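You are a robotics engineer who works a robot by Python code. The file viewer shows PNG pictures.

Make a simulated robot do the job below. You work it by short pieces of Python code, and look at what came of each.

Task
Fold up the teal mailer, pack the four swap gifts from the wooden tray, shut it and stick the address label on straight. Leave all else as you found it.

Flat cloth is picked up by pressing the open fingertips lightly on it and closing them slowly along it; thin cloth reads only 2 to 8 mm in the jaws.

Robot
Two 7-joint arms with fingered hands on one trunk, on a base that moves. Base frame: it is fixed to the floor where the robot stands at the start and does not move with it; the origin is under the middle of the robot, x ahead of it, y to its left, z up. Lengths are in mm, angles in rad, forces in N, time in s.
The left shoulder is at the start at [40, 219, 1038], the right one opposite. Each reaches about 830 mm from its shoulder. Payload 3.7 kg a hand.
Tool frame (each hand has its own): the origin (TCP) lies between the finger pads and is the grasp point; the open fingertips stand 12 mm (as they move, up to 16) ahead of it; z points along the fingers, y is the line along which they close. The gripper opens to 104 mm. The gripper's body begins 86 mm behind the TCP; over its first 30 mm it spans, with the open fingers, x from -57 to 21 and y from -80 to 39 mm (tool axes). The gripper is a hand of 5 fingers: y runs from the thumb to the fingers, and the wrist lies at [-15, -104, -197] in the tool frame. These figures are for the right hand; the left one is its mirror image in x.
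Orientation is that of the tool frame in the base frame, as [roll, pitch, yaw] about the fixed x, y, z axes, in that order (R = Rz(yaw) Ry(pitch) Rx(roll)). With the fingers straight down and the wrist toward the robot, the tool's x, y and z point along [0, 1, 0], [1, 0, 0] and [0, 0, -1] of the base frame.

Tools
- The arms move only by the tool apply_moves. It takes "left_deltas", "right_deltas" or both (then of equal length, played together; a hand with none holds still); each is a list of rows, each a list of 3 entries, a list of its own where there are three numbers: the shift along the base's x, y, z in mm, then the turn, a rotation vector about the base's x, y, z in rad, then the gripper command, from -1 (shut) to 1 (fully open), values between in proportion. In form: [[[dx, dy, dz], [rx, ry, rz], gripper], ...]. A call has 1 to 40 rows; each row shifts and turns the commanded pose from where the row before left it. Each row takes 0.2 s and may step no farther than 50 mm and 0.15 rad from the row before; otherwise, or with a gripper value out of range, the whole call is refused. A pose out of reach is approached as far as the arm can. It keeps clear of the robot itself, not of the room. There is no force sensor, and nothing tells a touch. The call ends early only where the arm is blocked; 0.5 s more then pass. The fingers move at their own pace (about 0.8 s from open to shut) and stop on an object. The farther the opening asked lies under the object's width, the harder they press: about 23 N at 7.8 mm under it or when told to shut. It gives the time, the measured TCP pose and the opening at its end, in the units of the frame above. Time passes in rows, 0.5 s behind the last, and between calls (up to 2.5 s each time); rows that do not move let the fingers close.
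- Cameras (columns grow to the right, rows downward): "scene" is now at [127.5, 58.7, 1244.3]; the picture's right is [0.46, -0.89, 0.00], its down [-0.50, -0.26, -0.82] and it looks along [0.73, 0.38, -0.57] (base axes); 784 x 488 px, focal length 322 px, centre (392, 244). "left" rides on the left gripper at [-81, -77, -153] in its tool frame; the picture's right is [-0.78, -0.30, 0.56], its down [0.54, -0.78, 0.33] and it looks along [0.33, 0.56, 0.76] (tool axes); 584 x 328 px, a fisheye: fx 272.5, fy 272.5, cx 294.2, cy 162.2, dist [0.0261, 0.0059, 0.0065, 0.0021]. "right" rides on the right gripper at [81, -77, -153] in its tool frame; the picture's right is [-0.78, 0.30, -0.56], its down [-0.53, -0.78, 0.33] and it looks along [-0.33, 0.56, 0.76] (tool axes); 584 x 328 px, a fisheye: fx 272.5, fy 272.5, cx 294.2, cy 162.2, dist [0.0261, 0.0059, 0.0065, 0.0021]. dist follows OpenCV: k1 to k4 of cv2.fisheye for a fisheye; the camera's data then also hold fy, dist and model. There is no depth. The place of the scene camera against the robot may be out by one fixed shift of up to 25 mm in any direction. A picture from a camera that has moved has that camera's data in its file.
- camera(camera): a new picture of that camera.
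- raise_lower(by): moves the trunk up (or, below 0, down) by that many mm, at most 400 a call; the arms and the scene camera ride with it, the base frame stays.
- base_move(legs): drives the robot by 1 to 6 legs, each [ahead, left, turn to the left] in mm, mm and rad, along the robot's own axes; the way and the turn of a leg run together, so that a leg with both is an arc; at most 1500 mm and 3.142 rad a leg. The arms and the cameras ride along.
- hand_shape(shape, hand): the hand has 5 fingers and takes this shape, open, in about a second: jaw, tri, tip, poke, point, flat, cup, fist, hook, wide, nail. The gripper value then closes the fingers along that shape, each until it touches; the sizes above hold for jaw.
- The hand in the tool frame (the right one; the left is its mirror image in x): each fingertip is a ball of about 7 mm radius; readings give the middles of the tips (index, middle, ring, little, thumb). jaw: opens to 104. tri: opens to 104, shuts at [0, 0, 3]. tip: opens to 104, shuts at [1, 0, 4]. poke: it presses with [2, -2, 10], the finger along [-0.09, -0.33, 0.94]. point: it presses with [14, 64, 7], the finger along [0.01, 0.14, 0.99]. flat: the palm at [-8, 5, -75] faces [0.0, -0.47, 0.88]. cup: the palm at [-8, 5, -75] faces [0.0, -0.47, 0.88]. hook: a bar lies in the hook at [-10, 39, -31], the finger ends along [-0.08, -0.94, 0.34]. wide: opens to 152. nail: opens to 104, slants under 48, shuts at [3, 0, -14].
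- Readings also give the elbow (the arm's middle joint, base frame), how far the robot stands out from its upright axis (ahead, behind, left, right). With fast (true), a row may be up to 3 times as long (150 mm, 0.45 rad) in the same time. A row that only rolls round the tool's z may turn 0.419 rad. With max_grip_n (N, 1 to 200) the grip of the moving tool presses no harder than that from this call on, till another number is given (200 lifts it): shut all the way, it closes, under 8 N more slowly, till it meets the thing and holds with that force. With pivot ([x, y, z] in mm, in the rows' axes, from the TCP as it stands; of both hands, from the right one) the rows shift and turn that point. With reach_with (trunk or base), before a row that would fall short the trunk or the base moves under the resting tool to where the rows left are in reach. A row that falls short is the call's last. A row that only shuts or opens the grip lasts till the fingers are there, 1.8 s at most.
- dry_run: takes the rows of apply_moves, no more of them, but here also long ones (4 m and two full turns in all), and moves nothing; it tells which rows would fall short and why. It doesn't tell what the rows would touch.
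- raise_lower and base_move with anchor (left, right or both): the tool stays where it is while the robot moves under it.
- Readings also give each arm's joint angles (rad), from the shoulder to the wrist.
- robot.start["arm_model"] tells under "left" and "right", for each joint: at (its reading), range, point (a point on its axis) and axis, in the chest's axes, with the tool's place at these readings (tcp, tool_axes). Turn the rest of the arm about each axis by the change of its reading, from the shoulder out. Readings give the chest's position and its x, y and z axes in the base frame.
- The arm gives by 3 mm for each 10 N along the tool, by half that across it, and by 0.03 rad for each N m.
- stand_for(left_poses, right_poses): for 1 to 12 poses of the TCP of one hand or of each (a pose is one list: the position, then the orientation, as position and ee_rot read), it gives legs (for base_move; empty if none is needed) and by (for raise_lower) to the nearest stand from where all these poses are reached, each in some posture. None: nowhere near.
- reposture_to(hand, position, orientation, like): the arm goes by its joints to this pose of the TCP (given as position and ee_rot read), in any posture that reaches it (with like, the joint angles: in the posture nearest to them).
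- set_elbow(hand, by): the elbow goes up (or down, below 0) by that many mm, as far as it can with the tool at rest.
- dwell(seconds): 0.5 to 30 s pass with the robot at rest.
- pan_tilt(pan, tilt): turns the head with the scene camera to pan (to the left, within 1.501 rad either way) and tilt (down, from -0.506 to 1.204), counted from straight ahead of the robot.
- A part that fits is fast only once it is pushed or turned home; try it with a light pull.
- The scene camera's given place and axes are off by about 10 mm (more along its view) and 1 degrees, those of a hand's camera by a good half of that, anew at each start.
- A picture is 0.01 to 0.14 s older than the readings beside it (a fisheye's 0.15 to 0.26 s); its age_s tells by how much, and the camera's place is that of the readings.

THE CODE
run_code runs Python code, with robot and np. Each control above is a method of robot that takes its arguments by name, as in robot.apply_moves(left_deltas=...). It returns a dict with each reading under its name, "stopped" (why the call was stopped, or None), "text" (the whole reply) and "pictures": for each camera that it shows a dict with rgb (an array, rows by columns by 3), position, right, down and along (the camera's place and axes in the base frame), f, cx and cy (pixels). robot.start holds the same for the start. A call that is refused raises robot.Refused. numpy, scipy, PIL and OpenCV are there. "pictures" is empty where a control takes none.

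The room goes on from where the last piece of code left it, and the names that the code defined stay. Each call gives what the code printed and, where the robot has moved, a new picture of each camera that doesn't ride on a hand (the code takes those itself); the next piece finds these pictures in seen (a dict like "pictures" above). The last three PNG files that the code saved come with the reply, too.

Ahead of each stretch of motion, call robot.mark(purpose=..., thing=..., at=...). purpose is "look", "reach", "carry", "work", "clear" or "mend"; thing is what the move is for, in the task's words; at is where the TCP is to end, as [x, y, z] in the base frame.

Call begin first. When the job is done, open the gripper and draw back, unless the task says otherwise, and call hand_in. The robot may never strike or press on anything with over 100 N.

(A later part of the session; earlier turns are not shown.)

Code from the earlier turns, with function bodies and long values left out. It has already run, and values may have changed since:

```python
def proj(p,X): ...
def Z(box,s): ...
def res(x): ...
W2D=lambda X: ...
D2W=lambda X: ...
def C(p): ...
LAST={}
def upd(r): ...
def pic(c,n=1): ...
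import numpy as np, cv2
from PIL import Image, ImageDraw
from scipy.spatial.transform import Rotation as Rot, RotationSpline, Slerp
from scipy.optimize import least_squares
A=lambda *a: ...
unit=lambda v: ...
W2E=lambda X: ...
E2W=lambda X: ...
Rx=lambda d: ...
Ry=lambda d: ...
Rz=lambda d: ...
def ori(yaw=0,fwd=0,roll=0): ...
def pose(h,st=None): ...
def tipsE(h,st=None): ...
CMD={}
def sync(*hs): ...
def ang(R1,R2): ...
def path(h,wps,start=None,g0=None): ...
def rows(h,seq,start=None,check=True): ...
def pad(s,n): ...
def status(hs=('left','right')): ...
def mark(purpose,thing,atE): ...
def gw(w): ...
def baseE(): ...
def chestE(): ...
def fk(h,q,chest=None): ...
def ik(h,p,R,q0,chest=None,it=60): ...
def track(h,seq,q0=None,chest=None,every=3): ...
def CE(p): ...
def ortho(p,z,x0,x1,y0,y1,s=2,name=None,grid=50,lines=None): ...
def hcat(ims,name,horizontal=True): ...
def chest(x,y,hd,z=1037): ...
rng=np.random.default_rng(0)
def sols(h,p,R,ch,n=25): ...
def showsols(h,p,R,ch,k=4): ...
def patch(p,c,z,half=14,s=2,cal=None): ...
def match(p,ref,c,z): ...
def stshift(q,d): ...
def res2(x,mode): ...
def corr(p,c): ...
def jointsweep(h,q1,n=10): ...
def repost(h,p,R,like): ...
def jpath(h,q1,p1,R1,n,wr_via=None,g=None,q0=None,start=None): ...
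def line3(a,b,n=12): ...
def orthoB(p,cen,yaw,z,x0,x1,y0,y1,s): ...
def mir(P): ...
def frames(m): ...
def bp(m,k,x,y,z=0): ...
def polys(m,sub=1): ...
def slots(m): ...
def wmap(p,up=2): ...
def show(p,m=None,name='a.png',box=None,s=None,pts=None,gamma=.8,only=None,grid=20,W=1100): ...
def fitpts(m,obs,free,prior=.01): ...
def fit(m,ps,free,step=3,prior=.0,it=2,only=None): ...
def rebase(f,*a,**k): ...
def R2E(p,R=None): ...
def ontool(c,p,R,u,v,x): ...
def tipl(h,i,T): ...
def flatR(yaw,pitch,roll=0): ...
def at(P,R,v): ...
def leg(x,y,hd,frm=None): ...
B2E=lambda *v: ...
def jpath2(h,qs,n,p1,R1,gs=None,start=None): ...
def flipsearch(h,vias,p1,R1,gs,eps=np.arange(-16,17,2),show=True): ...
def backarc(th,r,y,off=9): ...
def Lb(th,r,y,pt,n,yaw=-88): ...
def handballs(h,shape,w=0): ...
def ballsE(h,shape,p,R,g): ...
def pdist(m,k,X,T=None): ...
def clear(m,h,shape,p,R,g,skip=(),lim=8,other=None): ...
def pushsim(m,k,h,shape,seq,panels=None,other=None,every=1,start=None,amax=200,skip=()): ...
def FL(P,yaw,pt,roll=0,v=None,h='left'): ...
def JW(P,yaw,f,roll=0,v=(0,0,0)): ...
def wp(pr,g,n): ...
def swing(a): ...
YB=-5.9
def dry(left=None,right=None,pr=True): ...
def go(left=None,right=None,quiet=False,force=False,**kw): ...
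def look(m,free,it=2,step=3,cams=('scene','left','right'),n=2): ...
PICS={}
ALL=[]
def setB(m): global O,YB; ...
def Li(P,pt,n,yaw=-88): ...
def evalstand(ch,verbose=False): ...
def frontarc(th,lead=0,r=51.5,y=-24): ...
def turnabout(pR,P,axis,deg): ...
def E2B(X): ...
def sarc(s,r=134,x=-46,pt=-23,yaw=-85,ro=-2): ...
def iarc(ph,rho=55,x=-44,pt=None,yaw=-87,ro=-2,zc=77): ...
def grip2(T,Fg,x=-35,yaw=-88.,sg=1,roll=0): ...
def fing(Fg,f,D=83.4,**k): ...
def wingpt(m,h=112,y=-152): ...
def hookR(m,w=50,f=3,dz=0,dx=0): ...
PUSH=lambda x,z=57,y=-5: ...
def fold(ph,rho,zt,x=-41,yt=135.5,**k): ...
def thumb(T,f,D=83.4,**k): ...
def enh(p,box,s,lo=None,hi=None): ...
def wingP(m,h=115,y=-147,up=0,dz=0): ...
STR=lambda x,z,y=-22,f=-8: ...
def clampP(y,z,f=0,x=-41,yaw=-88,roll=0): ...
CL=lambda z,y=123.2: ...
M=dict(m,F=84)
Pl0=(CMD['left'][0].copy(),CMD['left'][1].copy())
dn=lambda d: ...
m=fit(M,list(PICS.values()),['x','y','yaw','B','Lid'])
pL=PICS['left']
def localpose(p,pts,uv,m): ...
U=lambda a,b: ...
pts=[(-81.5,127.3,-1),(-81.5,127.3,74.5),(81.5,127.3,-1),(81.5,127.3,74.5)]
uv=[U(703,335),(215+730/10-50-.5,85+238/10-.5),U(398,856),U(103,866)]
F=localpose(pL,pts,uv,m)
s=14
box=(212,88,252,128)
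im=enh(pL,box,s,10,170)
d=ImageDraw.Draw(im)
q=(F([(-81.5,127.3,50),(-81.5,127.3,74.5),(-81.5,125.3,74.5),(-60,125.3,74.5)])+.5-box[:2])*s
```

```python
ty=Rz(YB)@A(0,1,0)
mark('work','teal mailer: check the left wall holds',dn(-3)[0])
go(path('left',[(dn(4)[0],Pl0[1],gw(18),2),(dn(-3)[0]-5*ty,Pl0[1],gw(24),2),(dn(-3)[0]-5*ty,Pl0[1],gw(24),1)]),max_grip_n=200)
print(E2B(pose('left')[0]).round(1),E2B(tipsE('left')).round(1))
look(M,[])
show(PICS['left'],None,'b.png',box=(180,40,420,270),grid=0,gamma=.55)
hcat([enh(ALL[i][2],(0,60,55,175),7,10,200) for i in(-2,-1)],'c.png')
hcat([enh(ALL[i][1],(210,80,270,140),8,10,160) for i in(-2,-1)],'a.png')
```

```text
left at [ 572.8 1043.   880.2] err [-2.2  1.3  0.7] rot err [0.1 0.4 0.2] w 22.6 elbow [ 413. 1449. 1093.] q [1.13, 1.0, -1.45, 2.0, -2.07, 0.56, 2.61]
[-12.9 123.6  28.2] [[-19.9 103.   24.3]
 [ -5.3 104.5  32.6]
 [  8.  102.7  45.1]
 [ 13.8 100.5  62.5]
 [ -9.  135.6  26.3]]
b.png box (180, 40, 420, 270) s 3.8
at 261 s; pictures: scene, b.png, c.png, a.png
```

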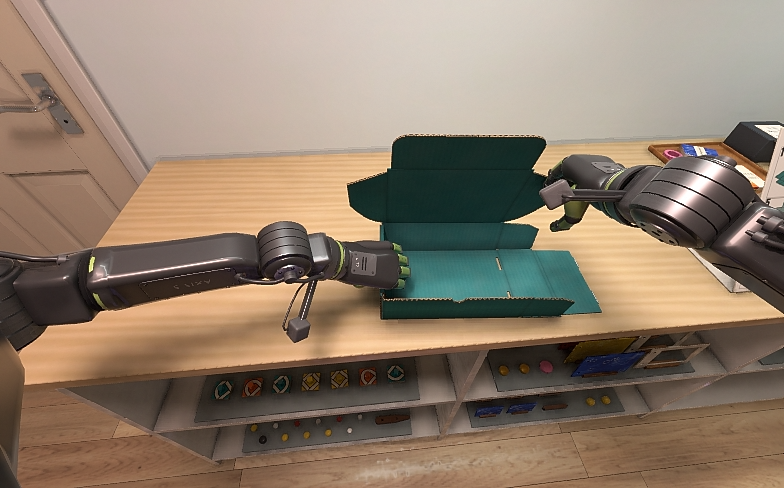

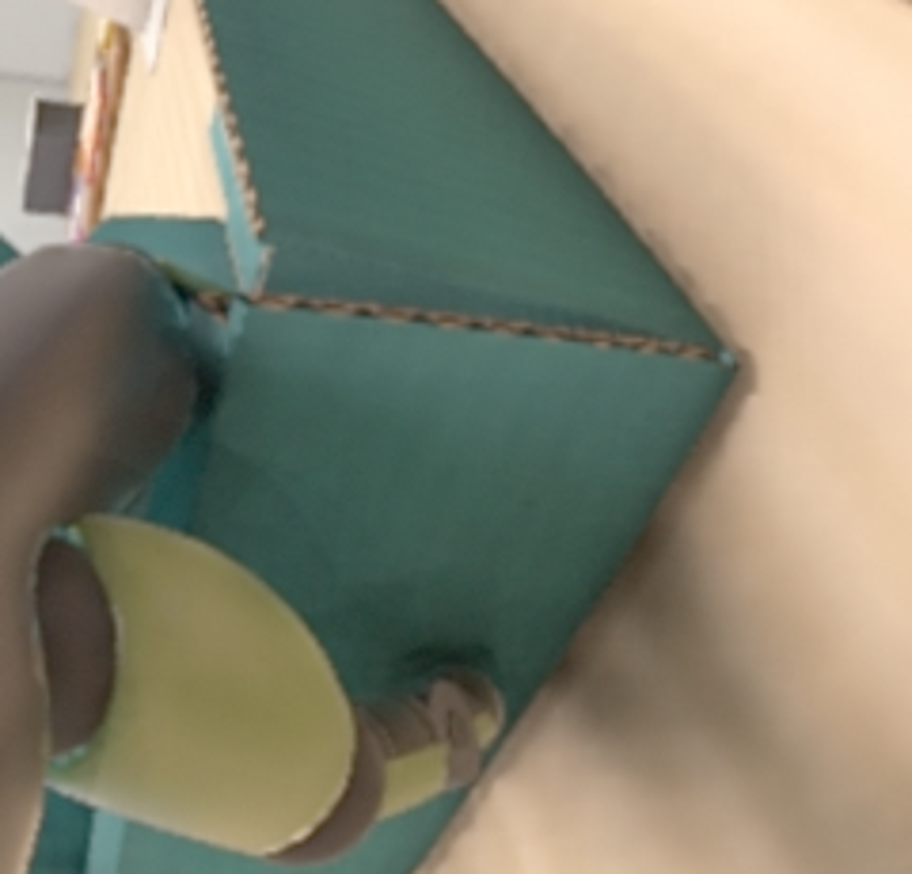

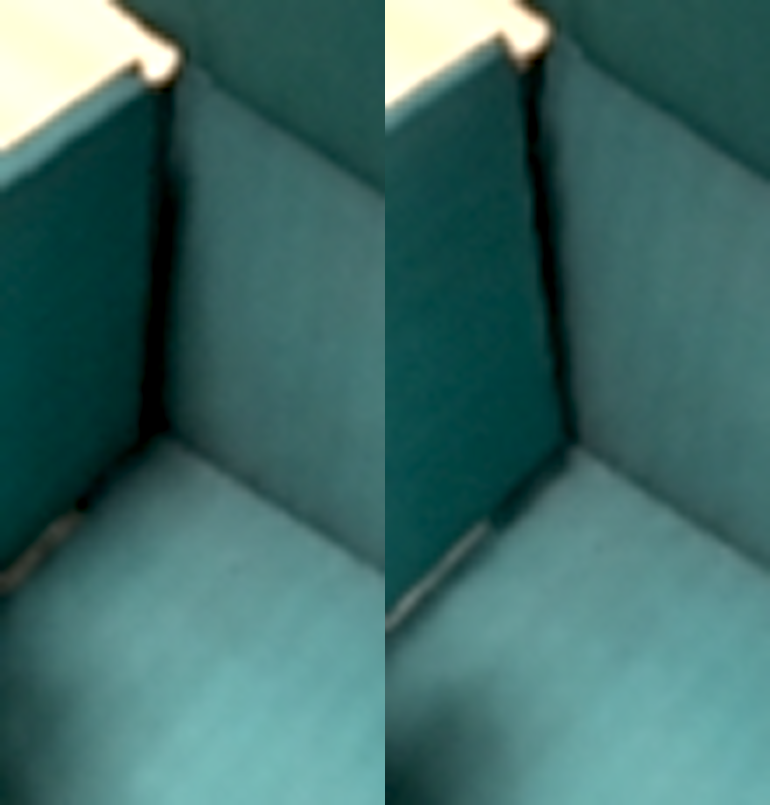

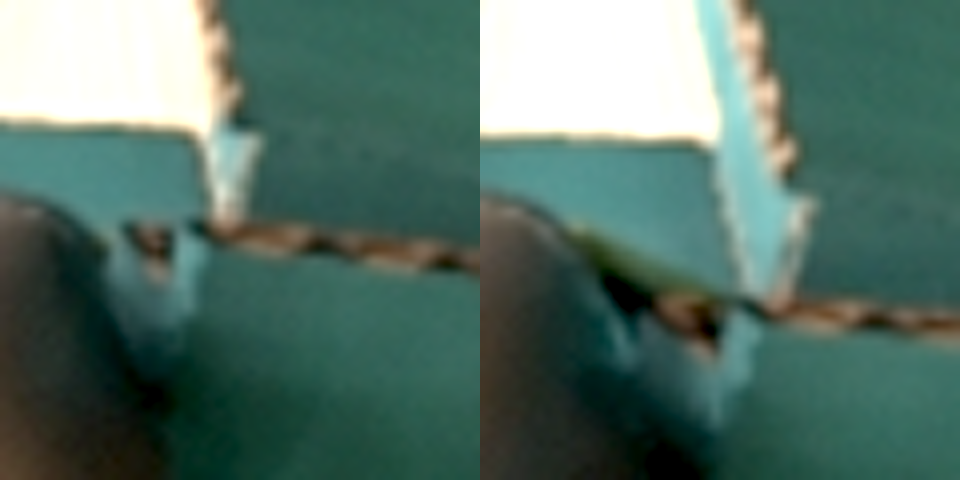

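```python
P=lambda d,y=-3:(Pl0[0]-A(0,0,d)+y*ty,Pl0[1])
mark('work','teal mailer: seat the left tabs',P(10)[0])
go(path('left',[(*P(2,-4),gw(24),2),(*P(9,-3),gw(24),3)]))
print(E2B(pose('left')[0]).round(1),E2B(tipsE('left')).round(1))
look(M,[])
go([(*P(9.5,-2),-1),(*P(10,-1),-1),(*P(11,-1),-1),(*P(11,-1),-1)])
print(E2B(pose('left')[0]).round(1),LAST['left_fingertips'])
print([l for l in LAST['text'].split('\n') if not l.startswith(('left','right','chest','trunk','robot','stands','head','time'))])
look(M,[])
show(PICS['left'],None,'b.png',box=(180,40,420,270),grid=0,gamma=.55)
hcat([enh(ALL[i][2],(0,55,55,175),7,10,200) for i in(-4,-2,-1)],'c.png')
hcat([enh(ALL[i][1],(205,80,265,140),8,10,160) for i in(-4,-2,-1)],'a.png')
```

```text
left at [ 572.9 1043.9  872.9] err [-2.2  0.3  5.4] rot err [-0.   0.5  0. ] w 19.6 elbow [ 411. 1453. 1089.] q [1.11, 1.0, -1.45, 1.98, -2.07, 0.54, 2.59]
[-12.9 124.5  20.9] [[-18.4 106.2  15.9]
 [ -3.9 107.3  25.6]
 [  8.  103.6  37.8]
 [ 13.8 101.5  55.2]
 [ -8.4 135.9  18.2]]
left at [ 572.7 1045.7  872.4] err [-2.5 -0.   6.9] rot err [-0.1  0.8  0.4] w 12.7 elbow [ 413. 1454. 1091.] q [1.11, 1.0, -1.45, 1.98, -2.06, 0.54, 2.59]
[-13.1 126.2  20.4] [[-5.3, 12.9, 2.6], [10.7, 13.4, 2.4], [28.2, 12.4, 0.2], [43.6, 12.7, -11.5], [0.2, -6.1, 0.8]]
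[]
b.png box (180, 40, 420, 270) s 3.8
at 264 s; pictures: scene, b.png, c.png, a.png
```

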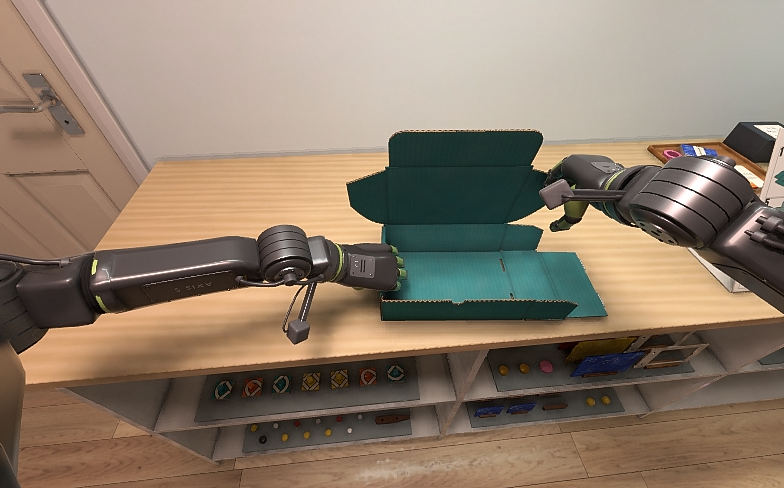

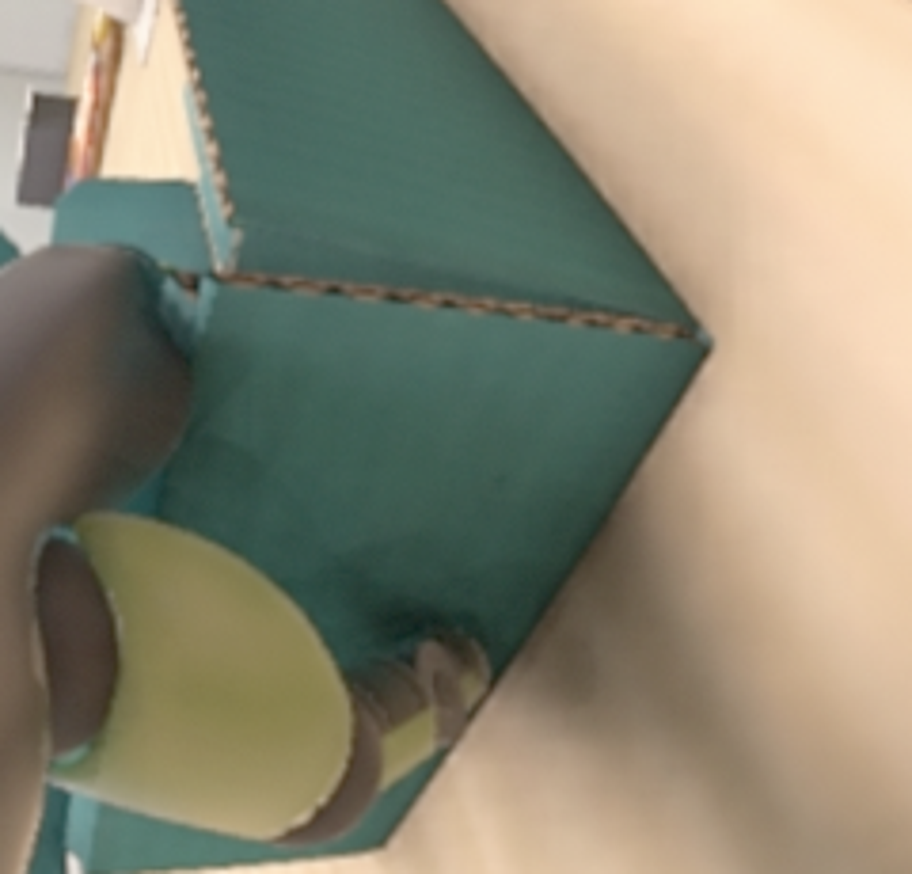

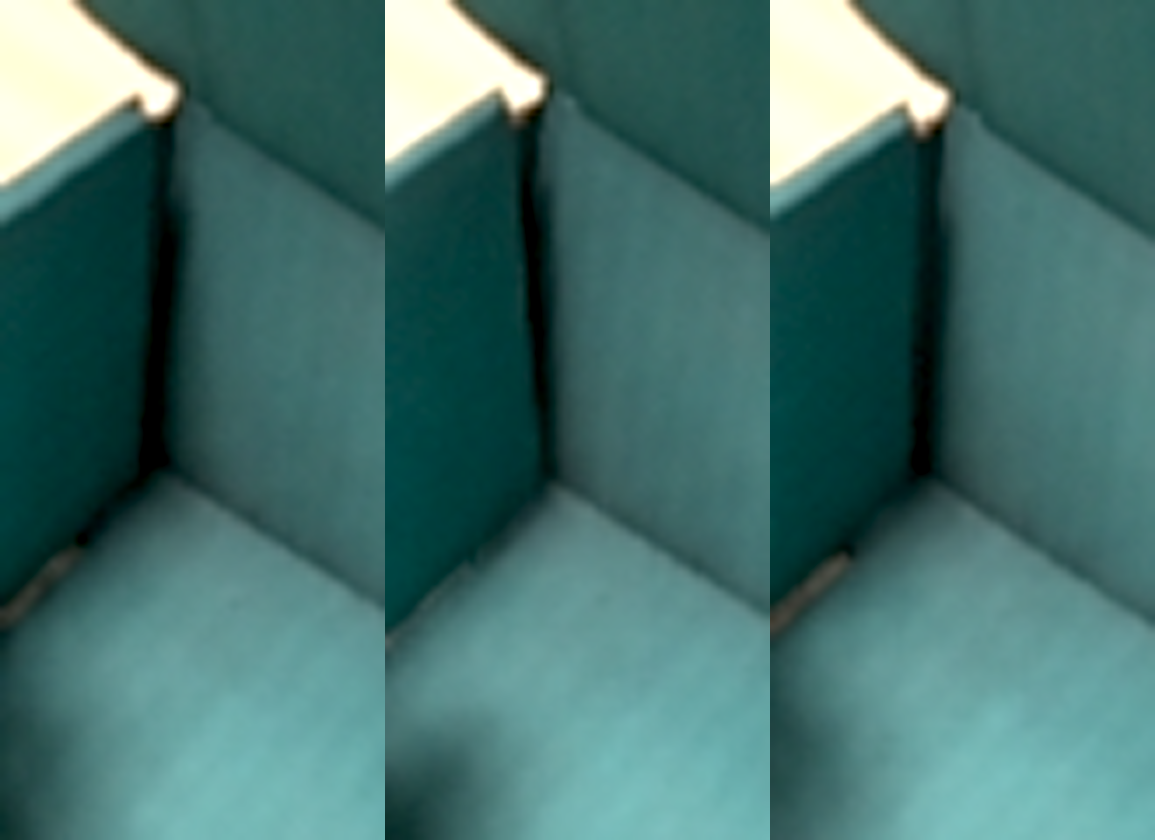

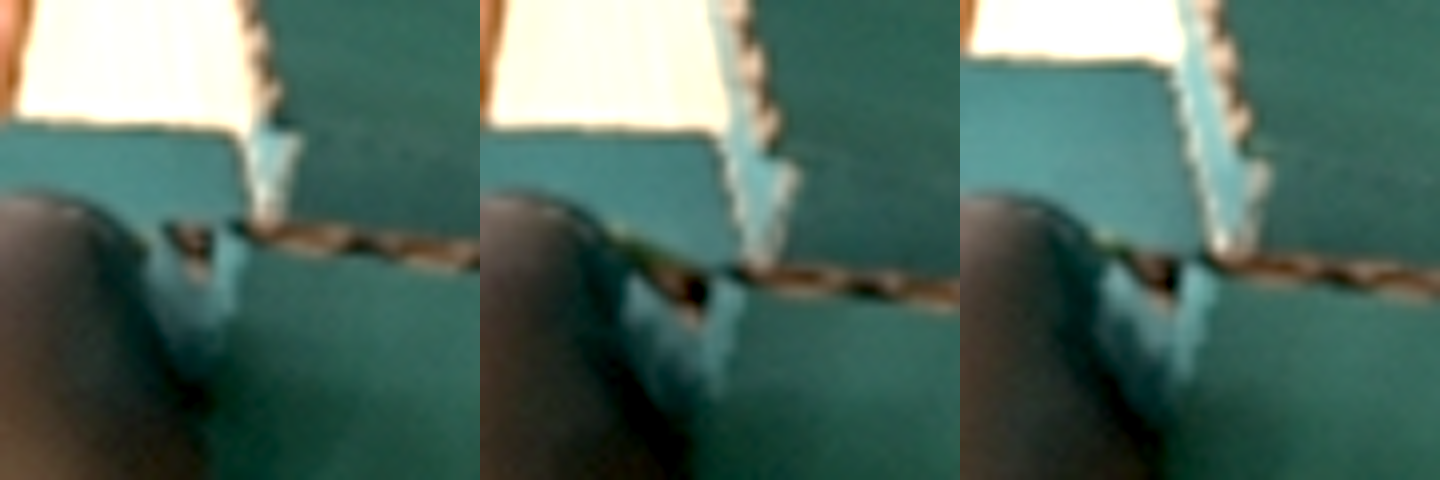

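```python
m=fit(dict(M,F=83.5),list(PICS.values()),['x','y','yaw','B','Lid']); M=dict(m,Pl=60,Il=120); setB(M)
c0=CE(PICS['right']); p0,Q0=pose('right')
camT=dict(position=(c0['position']-p0)@Q0,right=c0['right']@Q0,down=c0['down']@Q0,along=c0['along']@Q0)
def camat(p,R):
    c=dict(c0); c['position']=p+R@camT['position']
    for k in('right','down','along'): c[k]=R@camT[k]
    return c
LH=(*pose('left'),gw(10)); XL,rL_,_=ballsE('left','jaw',*LH)
def seen_(c,X,balls):
    d=X-c['position']; L=np.linalg.norm(d); u=d/L
    for Y,r in balls:
        t=(Y-c['position'])@u; e=np.linalg.norm(Y-c['position']-t[:,None]*u,axis=1)
        if ((t>30)&(t<L-3)&(e<r)).any(): return False
    return True
T1=B2E(50,119,1); out=[]; mm=dict(M,Lid=29)
for it in range(30000):
    x,y,z,yaw,f,ro=rng.uniform([-90,-120,20,-30,-20,-40],[60,40,130,70,50,40])
    p,R=JW((x,y,z),yaw,f,ro); c=camat(p,R); d=np.linalg.norm(c['position']-T1)
    if d>215: continue
    uv=proj(c,T1[None])[0]
    if not(25<uv[0]<560 and 25<uv[1]<300): continue
    cb=E2B(c['position'])
    if cb[1]>30: continue
    X,r,pt=ballsE('right','jaw',p,R,-1)
    if not seen_(c,T1,[(XL,rL_),(X[pt<7],r[pt<7])]): continue
    t=(-83-cb[0])/(50-cb[0])
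    if cb[0]<-83 and cb[2]*(1-t)<85: continue
    if clear(mm,'right','jaw',p,R,-1,lim=12,other=('left','jaw',*LH)): continue
    out.append((d,np.round([x,y,z,yaw,f,ro]),cb.round(0),uv.round(0)))
out.sort(key=lambda o:o[0])
for o in out[:12]:
    p,R=JW(o[1][:3],*o[1][3:]); q,e=ik('right',p,R,LAST['right_joint angles']); print('%.0f'%o[0],o[1:],np.round(q,2).tolist(),round(e,2))
```

```text
{'x': 573.8, 'y': 919.4, 'yaw': -5.0, 'B': 83.2, 'Lid': 19.7}
209 (array([ 51., -45.,  35.,  -6.,  31.,   7.]), array([-88.,  26., 127.]), array([ 59., 131.])) [0.89, 0.44, -1.25, 1.73, -0.11, -1.02, 1.34] 0.0
213 (array([ 30., -76.,  35.,  -1.,   8.,  -9.]), array([-62.,  23., 156.]), array([58., 28.])) [1.13, 0.39, -1.32, 1.64, 0.43, -1.34, 0.98] 0.0
at 264 s; pictures: none, as the robot has not moved
```

```python
import inspect
look(M,[])
status(['left','right'])
enh(PICS['scene'],(150,60,650,400),2.4,0,230).save('a.png') if False else None
print(M)
for c,n in (('scene','a.png'),('left','b.png'),('right','c.png')):
    p=PICS[c]; H,W=p['rgb'].shape[:2]
    Image.fromarray(p['rgb']).resize((W*2,H*2),Image.LANCZOS).save(n)
```

```text
left at [ 572.7 1045.7  872.4] err [-2.5 -0.   6.9] rot err [-0.1  0.8  0.4] w 12.7 elbow [ 413. 1454. 1091.] q [1.11, 1.0, -1.45, 1.98, -2.06, 0.54, 2.59]
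right at [ 569.9  769.5 1034.2] err [-2.5  1.1 -0.8] rot err [-0.1 -0.1 -0.4] w 43.5 elbow [ 205.  587. 1099.] q [1.23, 0.71, -1.1, 1.96, 0.59, -1.32, 0.99]
{'x': 573.8, 'y': 919.4, 'z': 852, 'yaw': -5.0, 'pitch': 0, 'roll': 0, 'F': 83.5, 'B': 83.2, 'Lid': 19.7, 'T': 0, 'eFl': 90, 'eBl': 95, 'Wl': 10, 'Sl': 90, 'Pl': 60, 'Il': 120, 'eFr': 0.0, 'eBr': 0.0, 'Wr': 0, 'Sr': 0, 'Pr': 0.0, 'Ir': 0.0}
at 264 s; pictures: a.png, b.png, c.png
```

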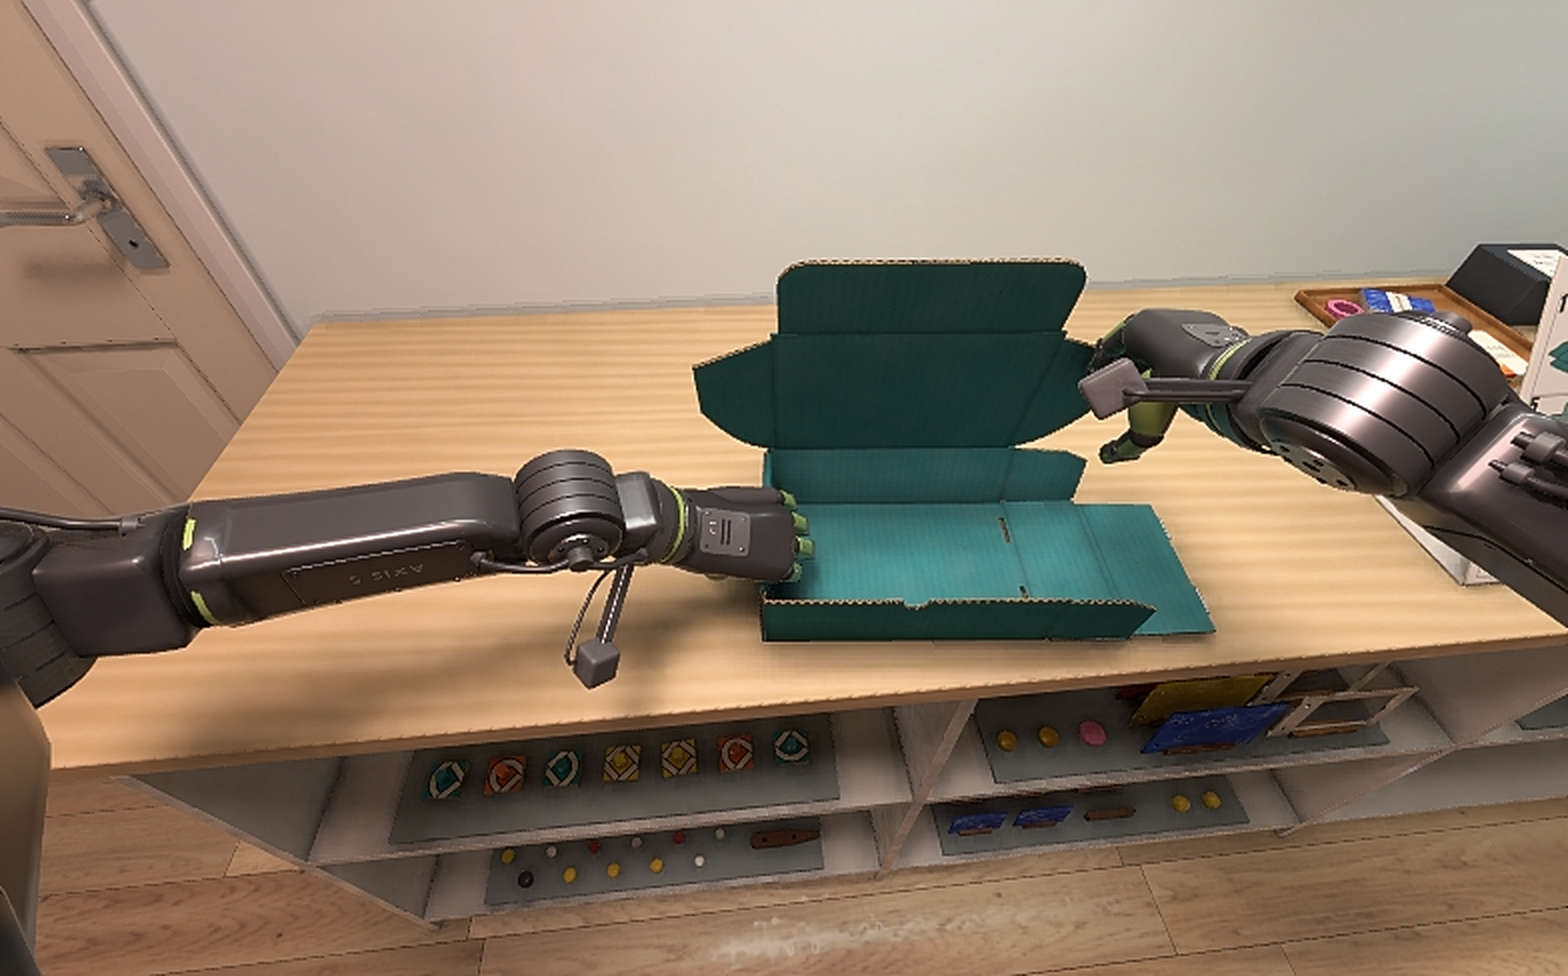

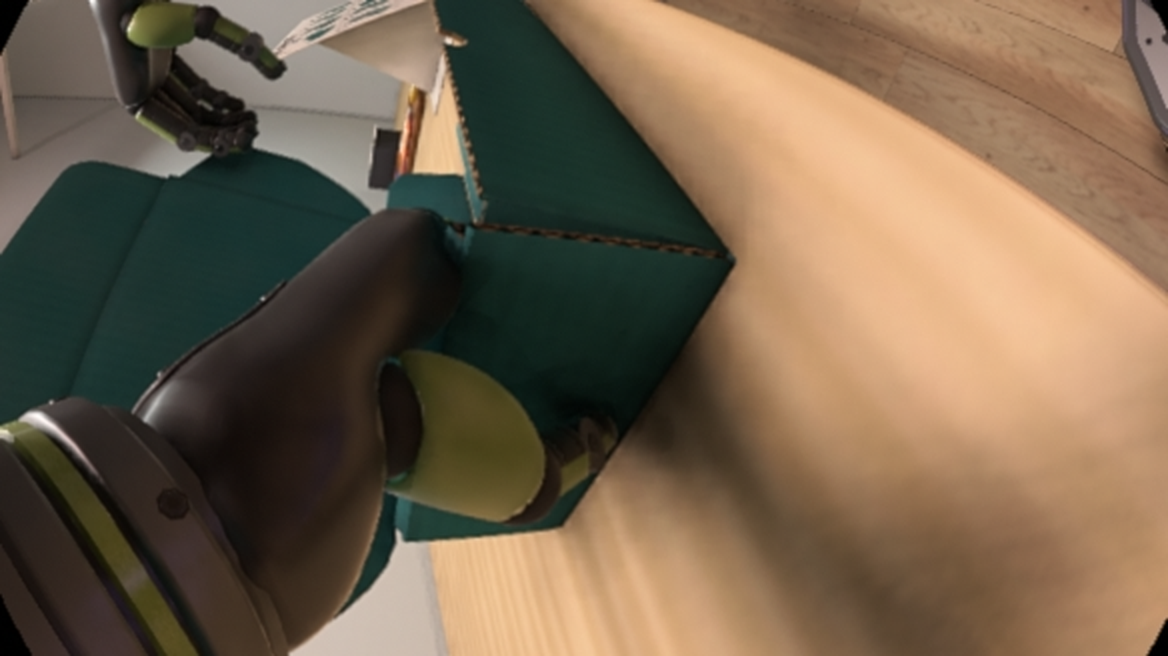

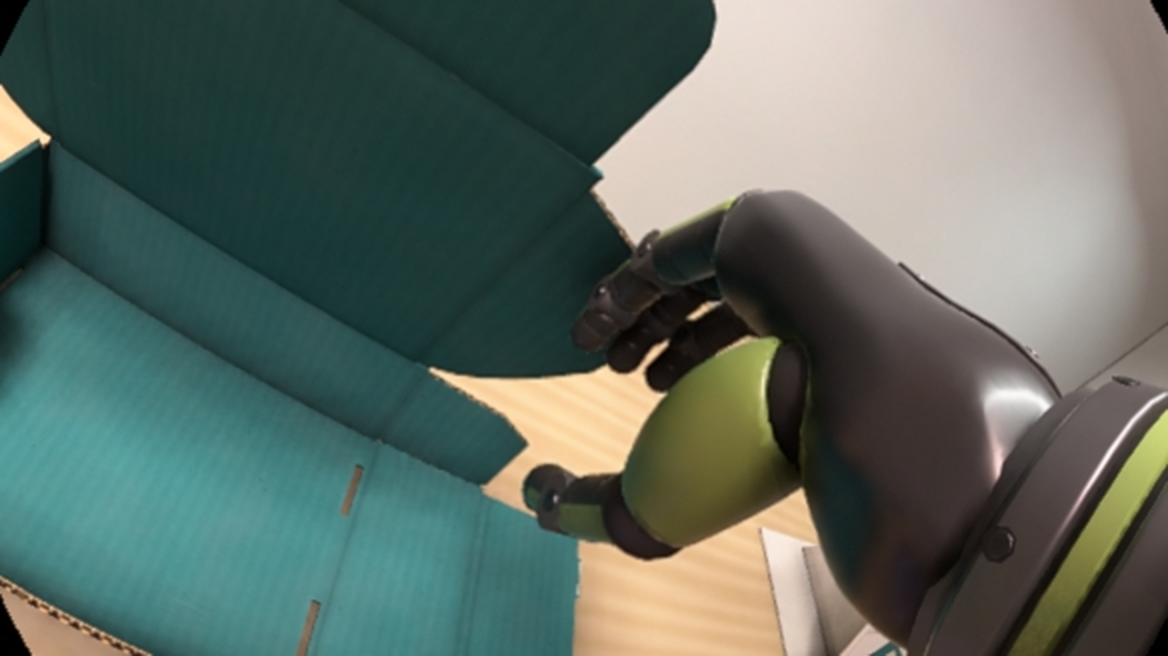

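```python
p=pic('right',6)
im=enh(p,(0,50,90,170),8); im.save('a.png')
ps=pic('scene',6)
enh(ps,(360,215,440,325),9).save('b.png')
for nm,P in (('A',JW((51,-45,35),-6,31,7)),('B',JW((30,-76,35),-1,8,-9))):
    for L in (20,28):
        print(nm,L,P[0].round(0),clear(dict(M,Lid=L),'right','jaw',*P,-1,other=('left','jaw',*CMD['left'],-0.8),lim=15))
import dis
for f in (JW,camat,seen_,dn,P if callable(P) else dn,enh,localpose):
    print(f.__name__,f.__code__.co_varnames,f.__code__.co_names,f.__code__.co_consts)
print(Pl0, ty)
```

```text
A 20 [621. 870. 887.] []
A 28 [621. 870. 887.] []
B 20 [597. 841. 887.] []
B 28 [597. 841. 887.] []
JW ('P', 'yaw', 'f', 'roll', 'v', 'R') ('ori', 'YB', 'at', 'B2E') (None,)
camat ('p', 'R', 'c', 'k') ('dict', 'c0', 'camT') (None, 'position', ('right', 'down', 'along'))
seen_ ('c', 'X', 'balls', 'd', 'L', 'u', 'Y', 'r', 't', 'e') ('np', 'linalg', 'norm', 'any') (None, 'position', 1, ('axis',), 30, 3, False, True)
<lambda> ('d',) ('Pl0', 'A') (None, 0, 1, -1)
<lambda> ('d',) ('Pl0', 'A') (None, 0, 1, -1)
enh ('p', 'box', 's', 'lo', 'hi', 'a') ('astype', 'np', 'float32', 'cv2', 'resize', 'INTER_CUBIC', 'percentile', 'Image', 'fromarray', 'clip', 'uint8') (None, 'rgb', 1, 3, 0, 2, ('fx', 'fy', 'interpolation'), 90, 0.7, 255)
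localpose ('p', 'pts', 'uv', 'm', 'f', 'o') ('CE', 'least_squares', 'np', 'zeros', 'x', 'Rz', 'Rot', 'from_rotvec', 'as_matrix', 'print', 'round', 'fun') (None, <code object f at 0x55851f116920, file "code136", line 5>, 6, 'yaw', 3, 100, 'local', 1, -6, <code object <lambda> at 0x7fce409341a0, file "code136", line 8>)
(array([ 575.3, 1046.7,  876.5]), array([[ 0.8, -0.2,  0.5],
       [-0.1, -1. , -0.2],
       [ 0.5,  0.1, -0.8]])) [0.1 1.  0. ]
at 264 s; pictures: a.png, b.png
```

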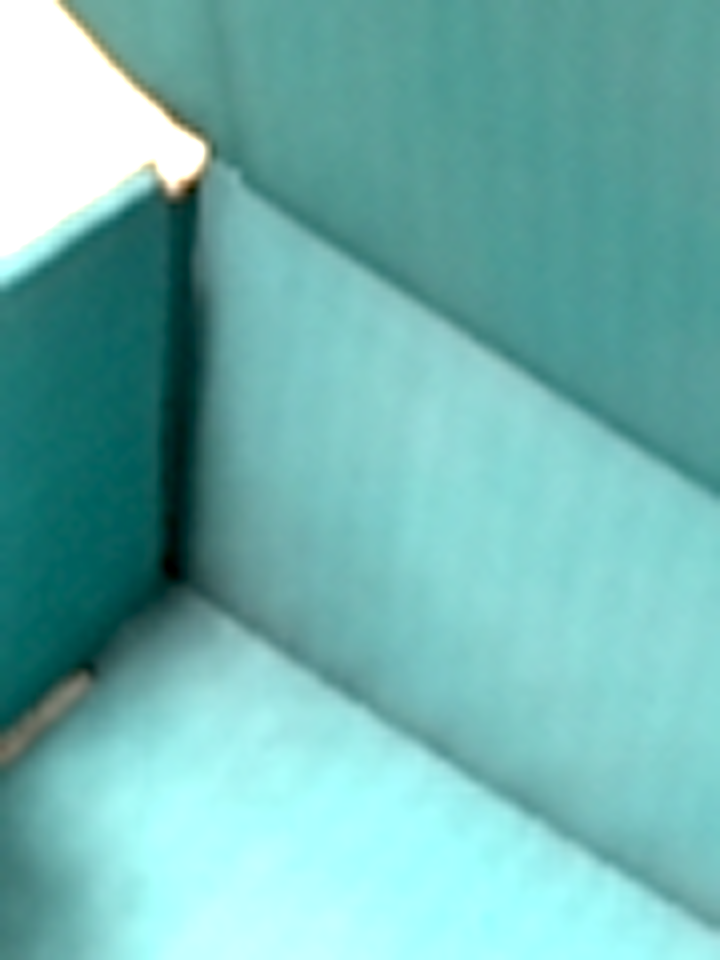

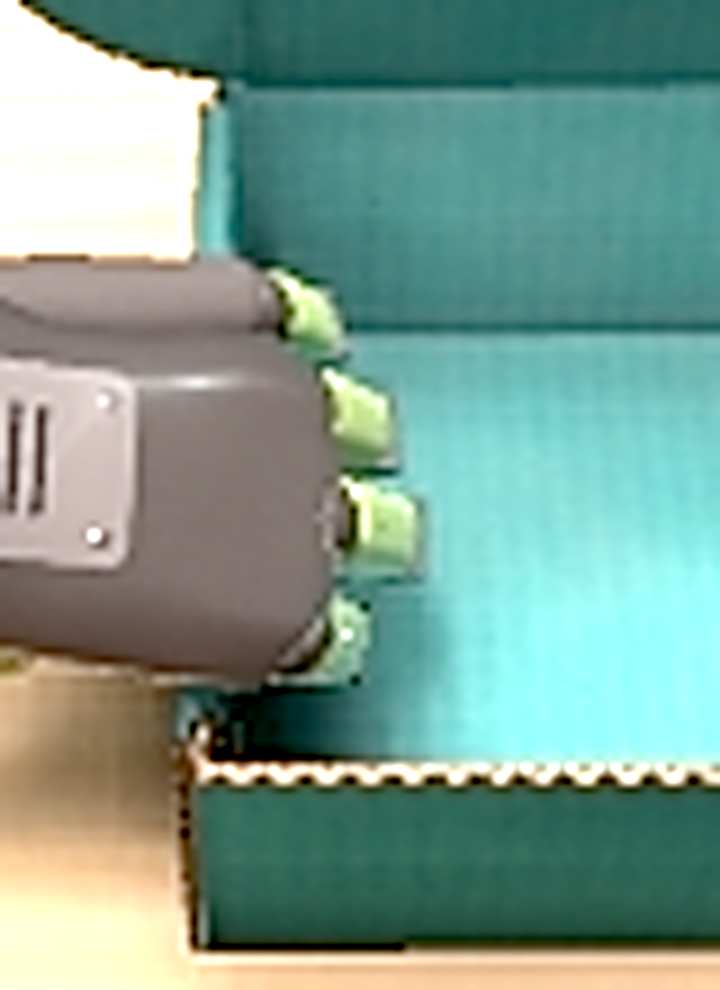

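```python
PA=JW((51,-45,35),-6,31,7)
p0,R0=CMD['right']; print(E2B(p0))
mid=B2E(-10,-120,130)
Rm_=Slerp([0,1],Rot.from_matrix([R0,PA[1]]))
seq=path('right',[(mid,Rm_(.45).as_matrix(),-.6,3),(B2E(25,-62,70),Rm_(.85).as_matrix(),-1,3),(PA[0],PA[1],-1,3)])
print(np.degrees(ang(R0,PA[1])))
for s in seq: print(E2B(s[0]).round(0),clear(dict(M,Lid=28),'right','jaw',*s,other=('left','jaw',*CMD['left'],-0.8),lim=15))
track('right',seq)
dry(right=seq)
```

```text
[  11.7 -150.5  183. ]
12.843876168522948
[  -1. -143.  166.] ['Wr-index 5']
[  -8. -133.  148.] []
[ -10. -120.  130.] []
[  -4. -101.  109.] []
[ 11. -78.  88.] []
[ 25. -62.  70.] []
[ 35. -54.  56.] []
[ 43. -48.  44.] []
[ 51. -45.  35.] []
2 [553. 801. 982.] elb [ 188.  588. 1055.] wr [ 374.  806. 1116.] q [1.06, 0.72, -1.15, 2.08, 0.32, -1.25, 1.16] margin 0.43 j4 
5 [593. 855. 922.] elb [ 213.  635. 1008.] wr [ 404.  855. 1040.] q [0.93, 0.53, -1.24, 1.89, 0.01, -1.14, 1.28] margin 0.62 j4 
8 [621. 870. 887.] elb [222. 659. 990.] wr [427. 868. 999.] q [0.89, 0.44, -1.26, 1.73, -0.11, -1.02, 1.34] margin 0.79 j4 
dry: ['every row is in reach']
at 264 s; pictures: scene
```

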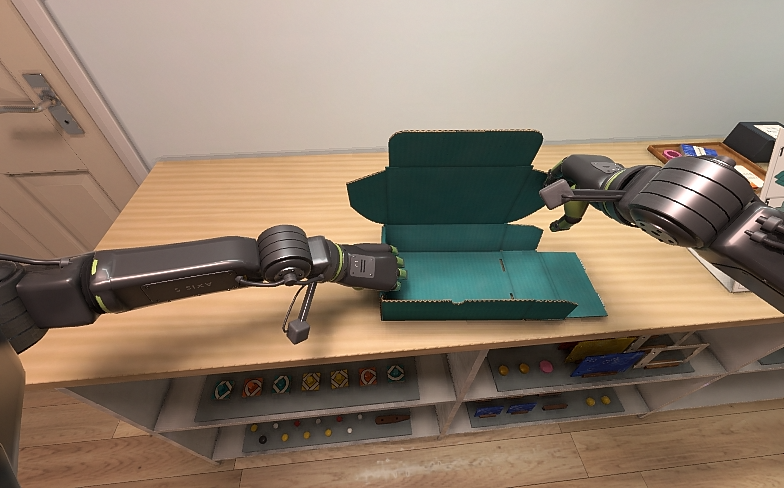

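```python
mark('look','left tabs and slots of the teal mailer',PA[0])
go(right=seq)
status(['left'])
look(M,[],n=6)
p=PICS['right']; Image.fromarray(p['rgb']).resize((1168,656),Image.LANCZOS).save('a.png')
c=CE(p); uv=proj(c,A([B2E(43,120,0),B2E(-43,120,0),B2E(75,122,77)])); print(uv)
u,v=uv[0].astype(int); box=(max(0,u-60),v-60,max(0,u-60)+130,v+60); print(box)
enh(p,box,8).save('b.png')
```

```text
right at [619.8 872.1 887.1] err [-0.9  2.   0.1] rot err [-0.1  0.2 -0.1] w 0.4 elbow [219. 660. 986.] q [0.88, 0.44, -1.24, 1.74, -0.1, -1.03, 1.32]
left at [ 572.7 1045.8  872.4] err [-2.5  0.1  6.9] rot err [-0.1  0.8  0.2] w 11.6 elbow [ 413. 1456. 1087.] q [1.11, 1.0, -1.45, 1.98, -2.06, 0.54, 2.58]
[[ 51.8 136.6]
 [-53.7 228.2]
 [104.7  15.8]]
(0, np.int64(76), 130, np.int64(196))
at 266 s; pictures: scene, a.png, b.png
```

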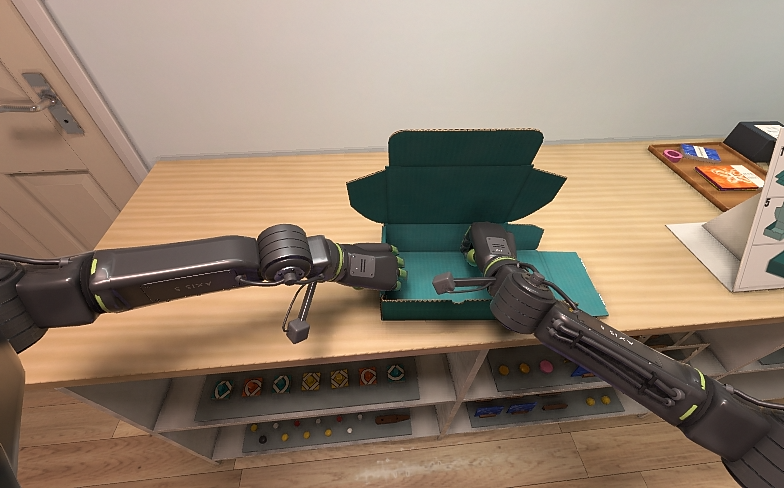

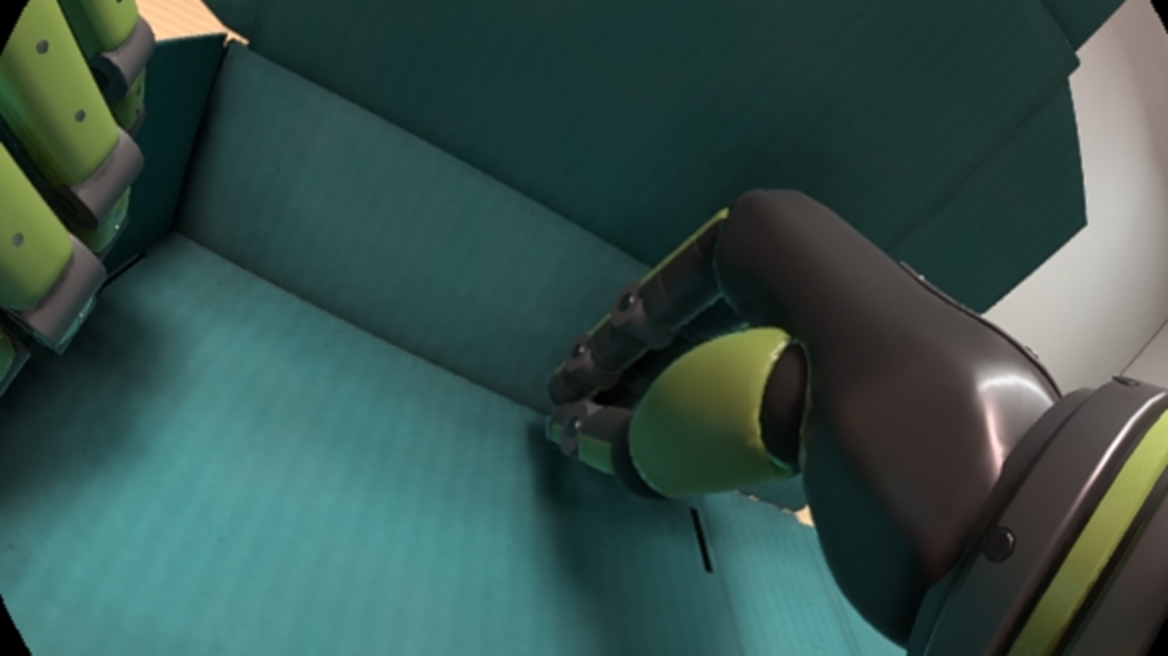

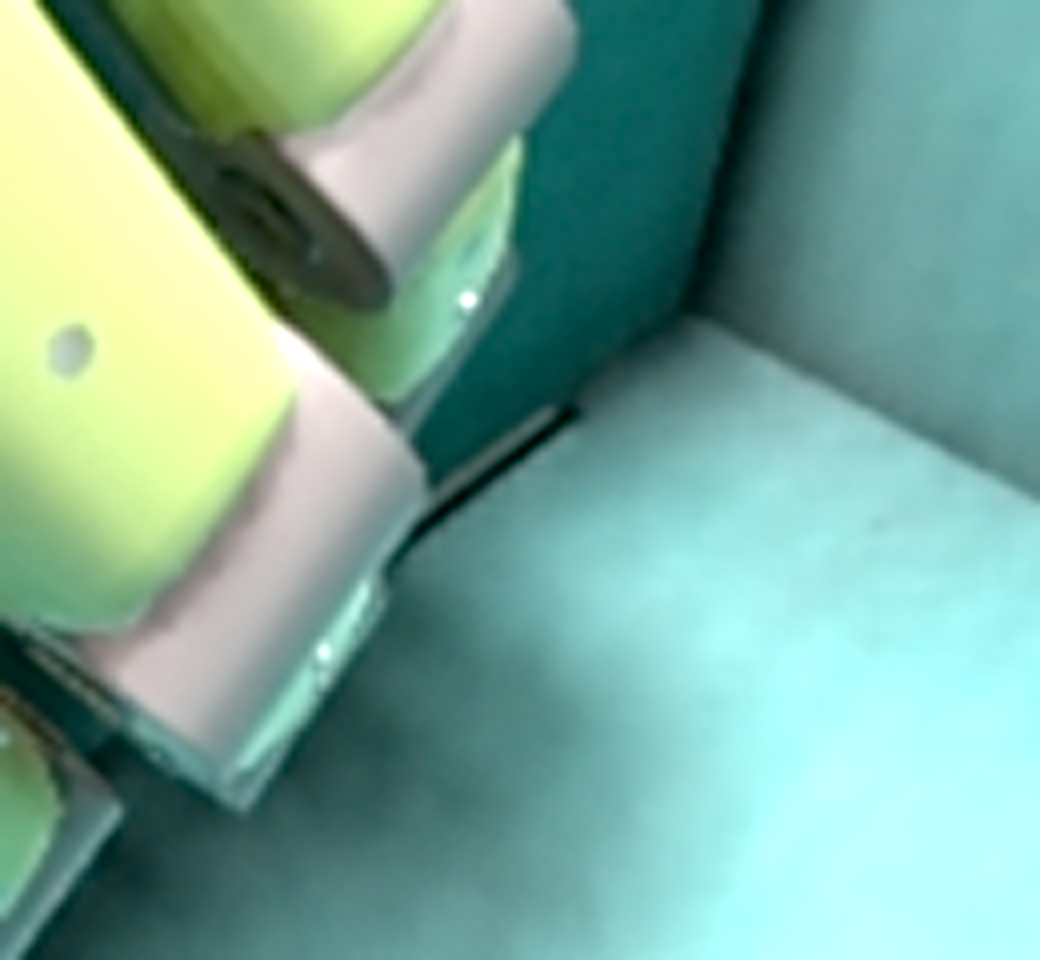

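```python
SN=[[PICS[c] for c in('scene','left','right')]]
def snap(n=5):
    look(M,[],n=n); SN.append([PICS[c] for c in('scene','left','right')])
def cmp(k=4):
    S=SN[-k:]
    hcat([enh(s[2],(44,112,94,156),7) for s in S],'a1.png'); hcat([enh(s[2],(84,4,134,48),7) for s in S],'a2.png'); hcat([enh(s[1],(208,90,258,134),7) for s in S],'a3.png')
    hcat([Image.open(n) for n in('a1.png','a2.png','a3.png')],'a.png',False)
print(E2B(CMD['left'][0]),E2B(Pl0[0]))
mark('work','left inner wall of the teal mailer: press its top down',CMD['left'][0]-A(0,0,5))
p,R=CMD['left']
go(left=[(p,R,-1),(p,R,-1),(p-A(0,0,2),R,-1),(p-A(0,0,4),R,-1)],max_grip_n=5,force=True)
snap(); cmp(); print(LAST['left_fingertips'])
```

```text
[ -9.6 125.9  13.5] [ -9.6 126.9  24.5]
left at [ 573.6 1045.2  871.8] err [-1.7 -0.5 10.3] rot err [-0.3  1.1  0.2] w 12.4 elbow [ 410. 1454. 1090.] q [1.11, 1.0, -1.45, 1.97, -2.05, 0.53, 2.58]
[[-6.4, 14.2, 3.4], [9.3, 14.0, 1.7], [28.4, 12.1, -0.1], [43.6, 12.7, -11.5], [0.9, -7.6, 2.4]]
at 267 s; pictures: scene, a2.png, a3.png, a.png
```

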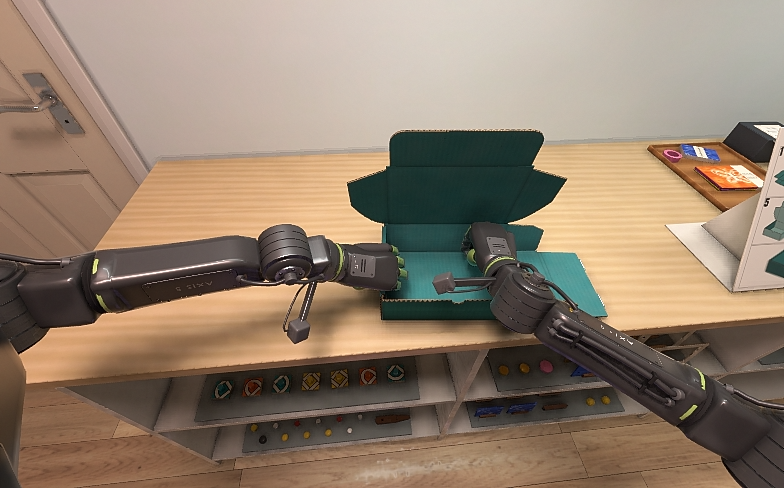

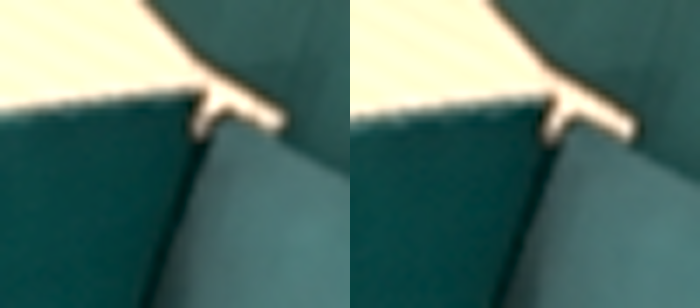

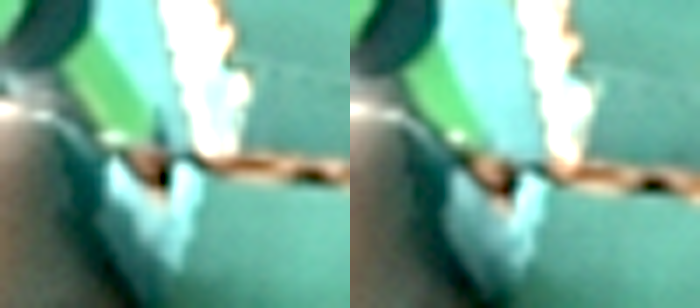

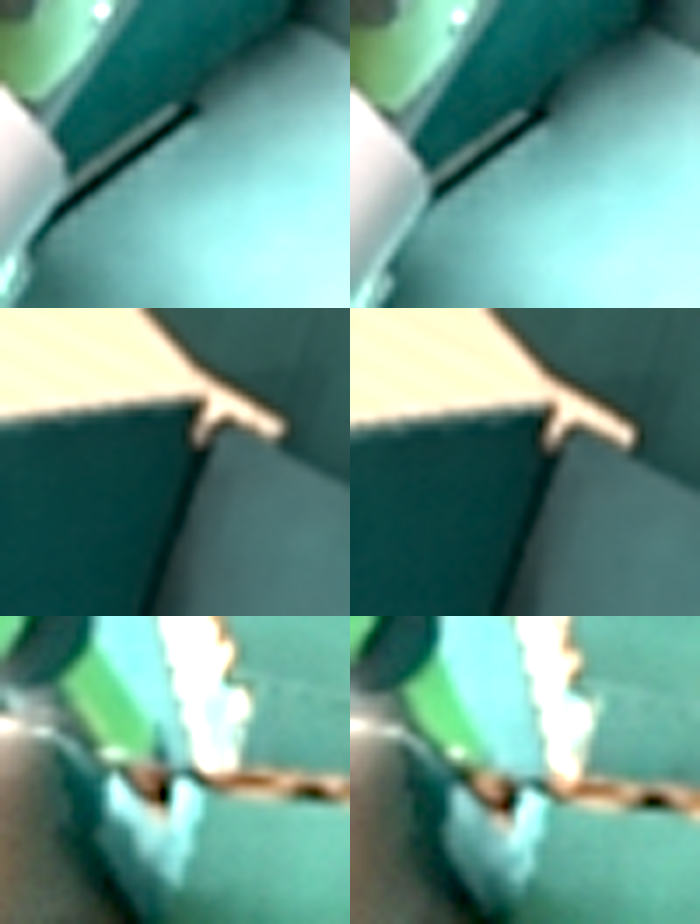

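```python
p=pic('left',10); c=CE(p)
print('cam in box',E2B(c['position']), 'right cam', E2B(CE(SN[-1][2])['position']))
box=(205,85,275,135); s=16
im=enh(p,box,s); im.save('a.png')
for Pa in (45,60,75,90):
    m=dict(M,Pl=Pa,Il=180-Pa)
    print(Pa,[proj(c,bp(m,k,x,y,z)).round(1).tolist() for k,x,y,z in (('Sl',-81.5,201.5,-1),('Pl',-78,201.5,-1),('Pl',-78,208.5,-1),('Sl',-81.5,126.3,-1),('F',-156.5,123.5,-1))])
enh(p,(200,60,400,280),5).save('b.png')
```

```text
cam in box [-145.2  226.    96.7] right cam [-88.7  27.1 127.3]
45 [[227.8, 111.9], [224.6, 117.9], [213.1, 110.5], [365.8, 130.5], [233.4, 88.8]]
60 [[227.8, 111.9], [224.3, 117.6], [215.7, 109.2], [365.8, 130.5], [233.4, 88.8]]
75 [[227.8, 111.9], [224.0, 117.3], [219.0, 108.5], [365.8, 130.5], [233.4, 88.8]]
90 [[227.8, 111.9], [223.9, 117.0], [222.7, 108.3], [365.8, 130.5], [233.4, 88.8]]
at 267 s; pictures: a.png, b.png
```

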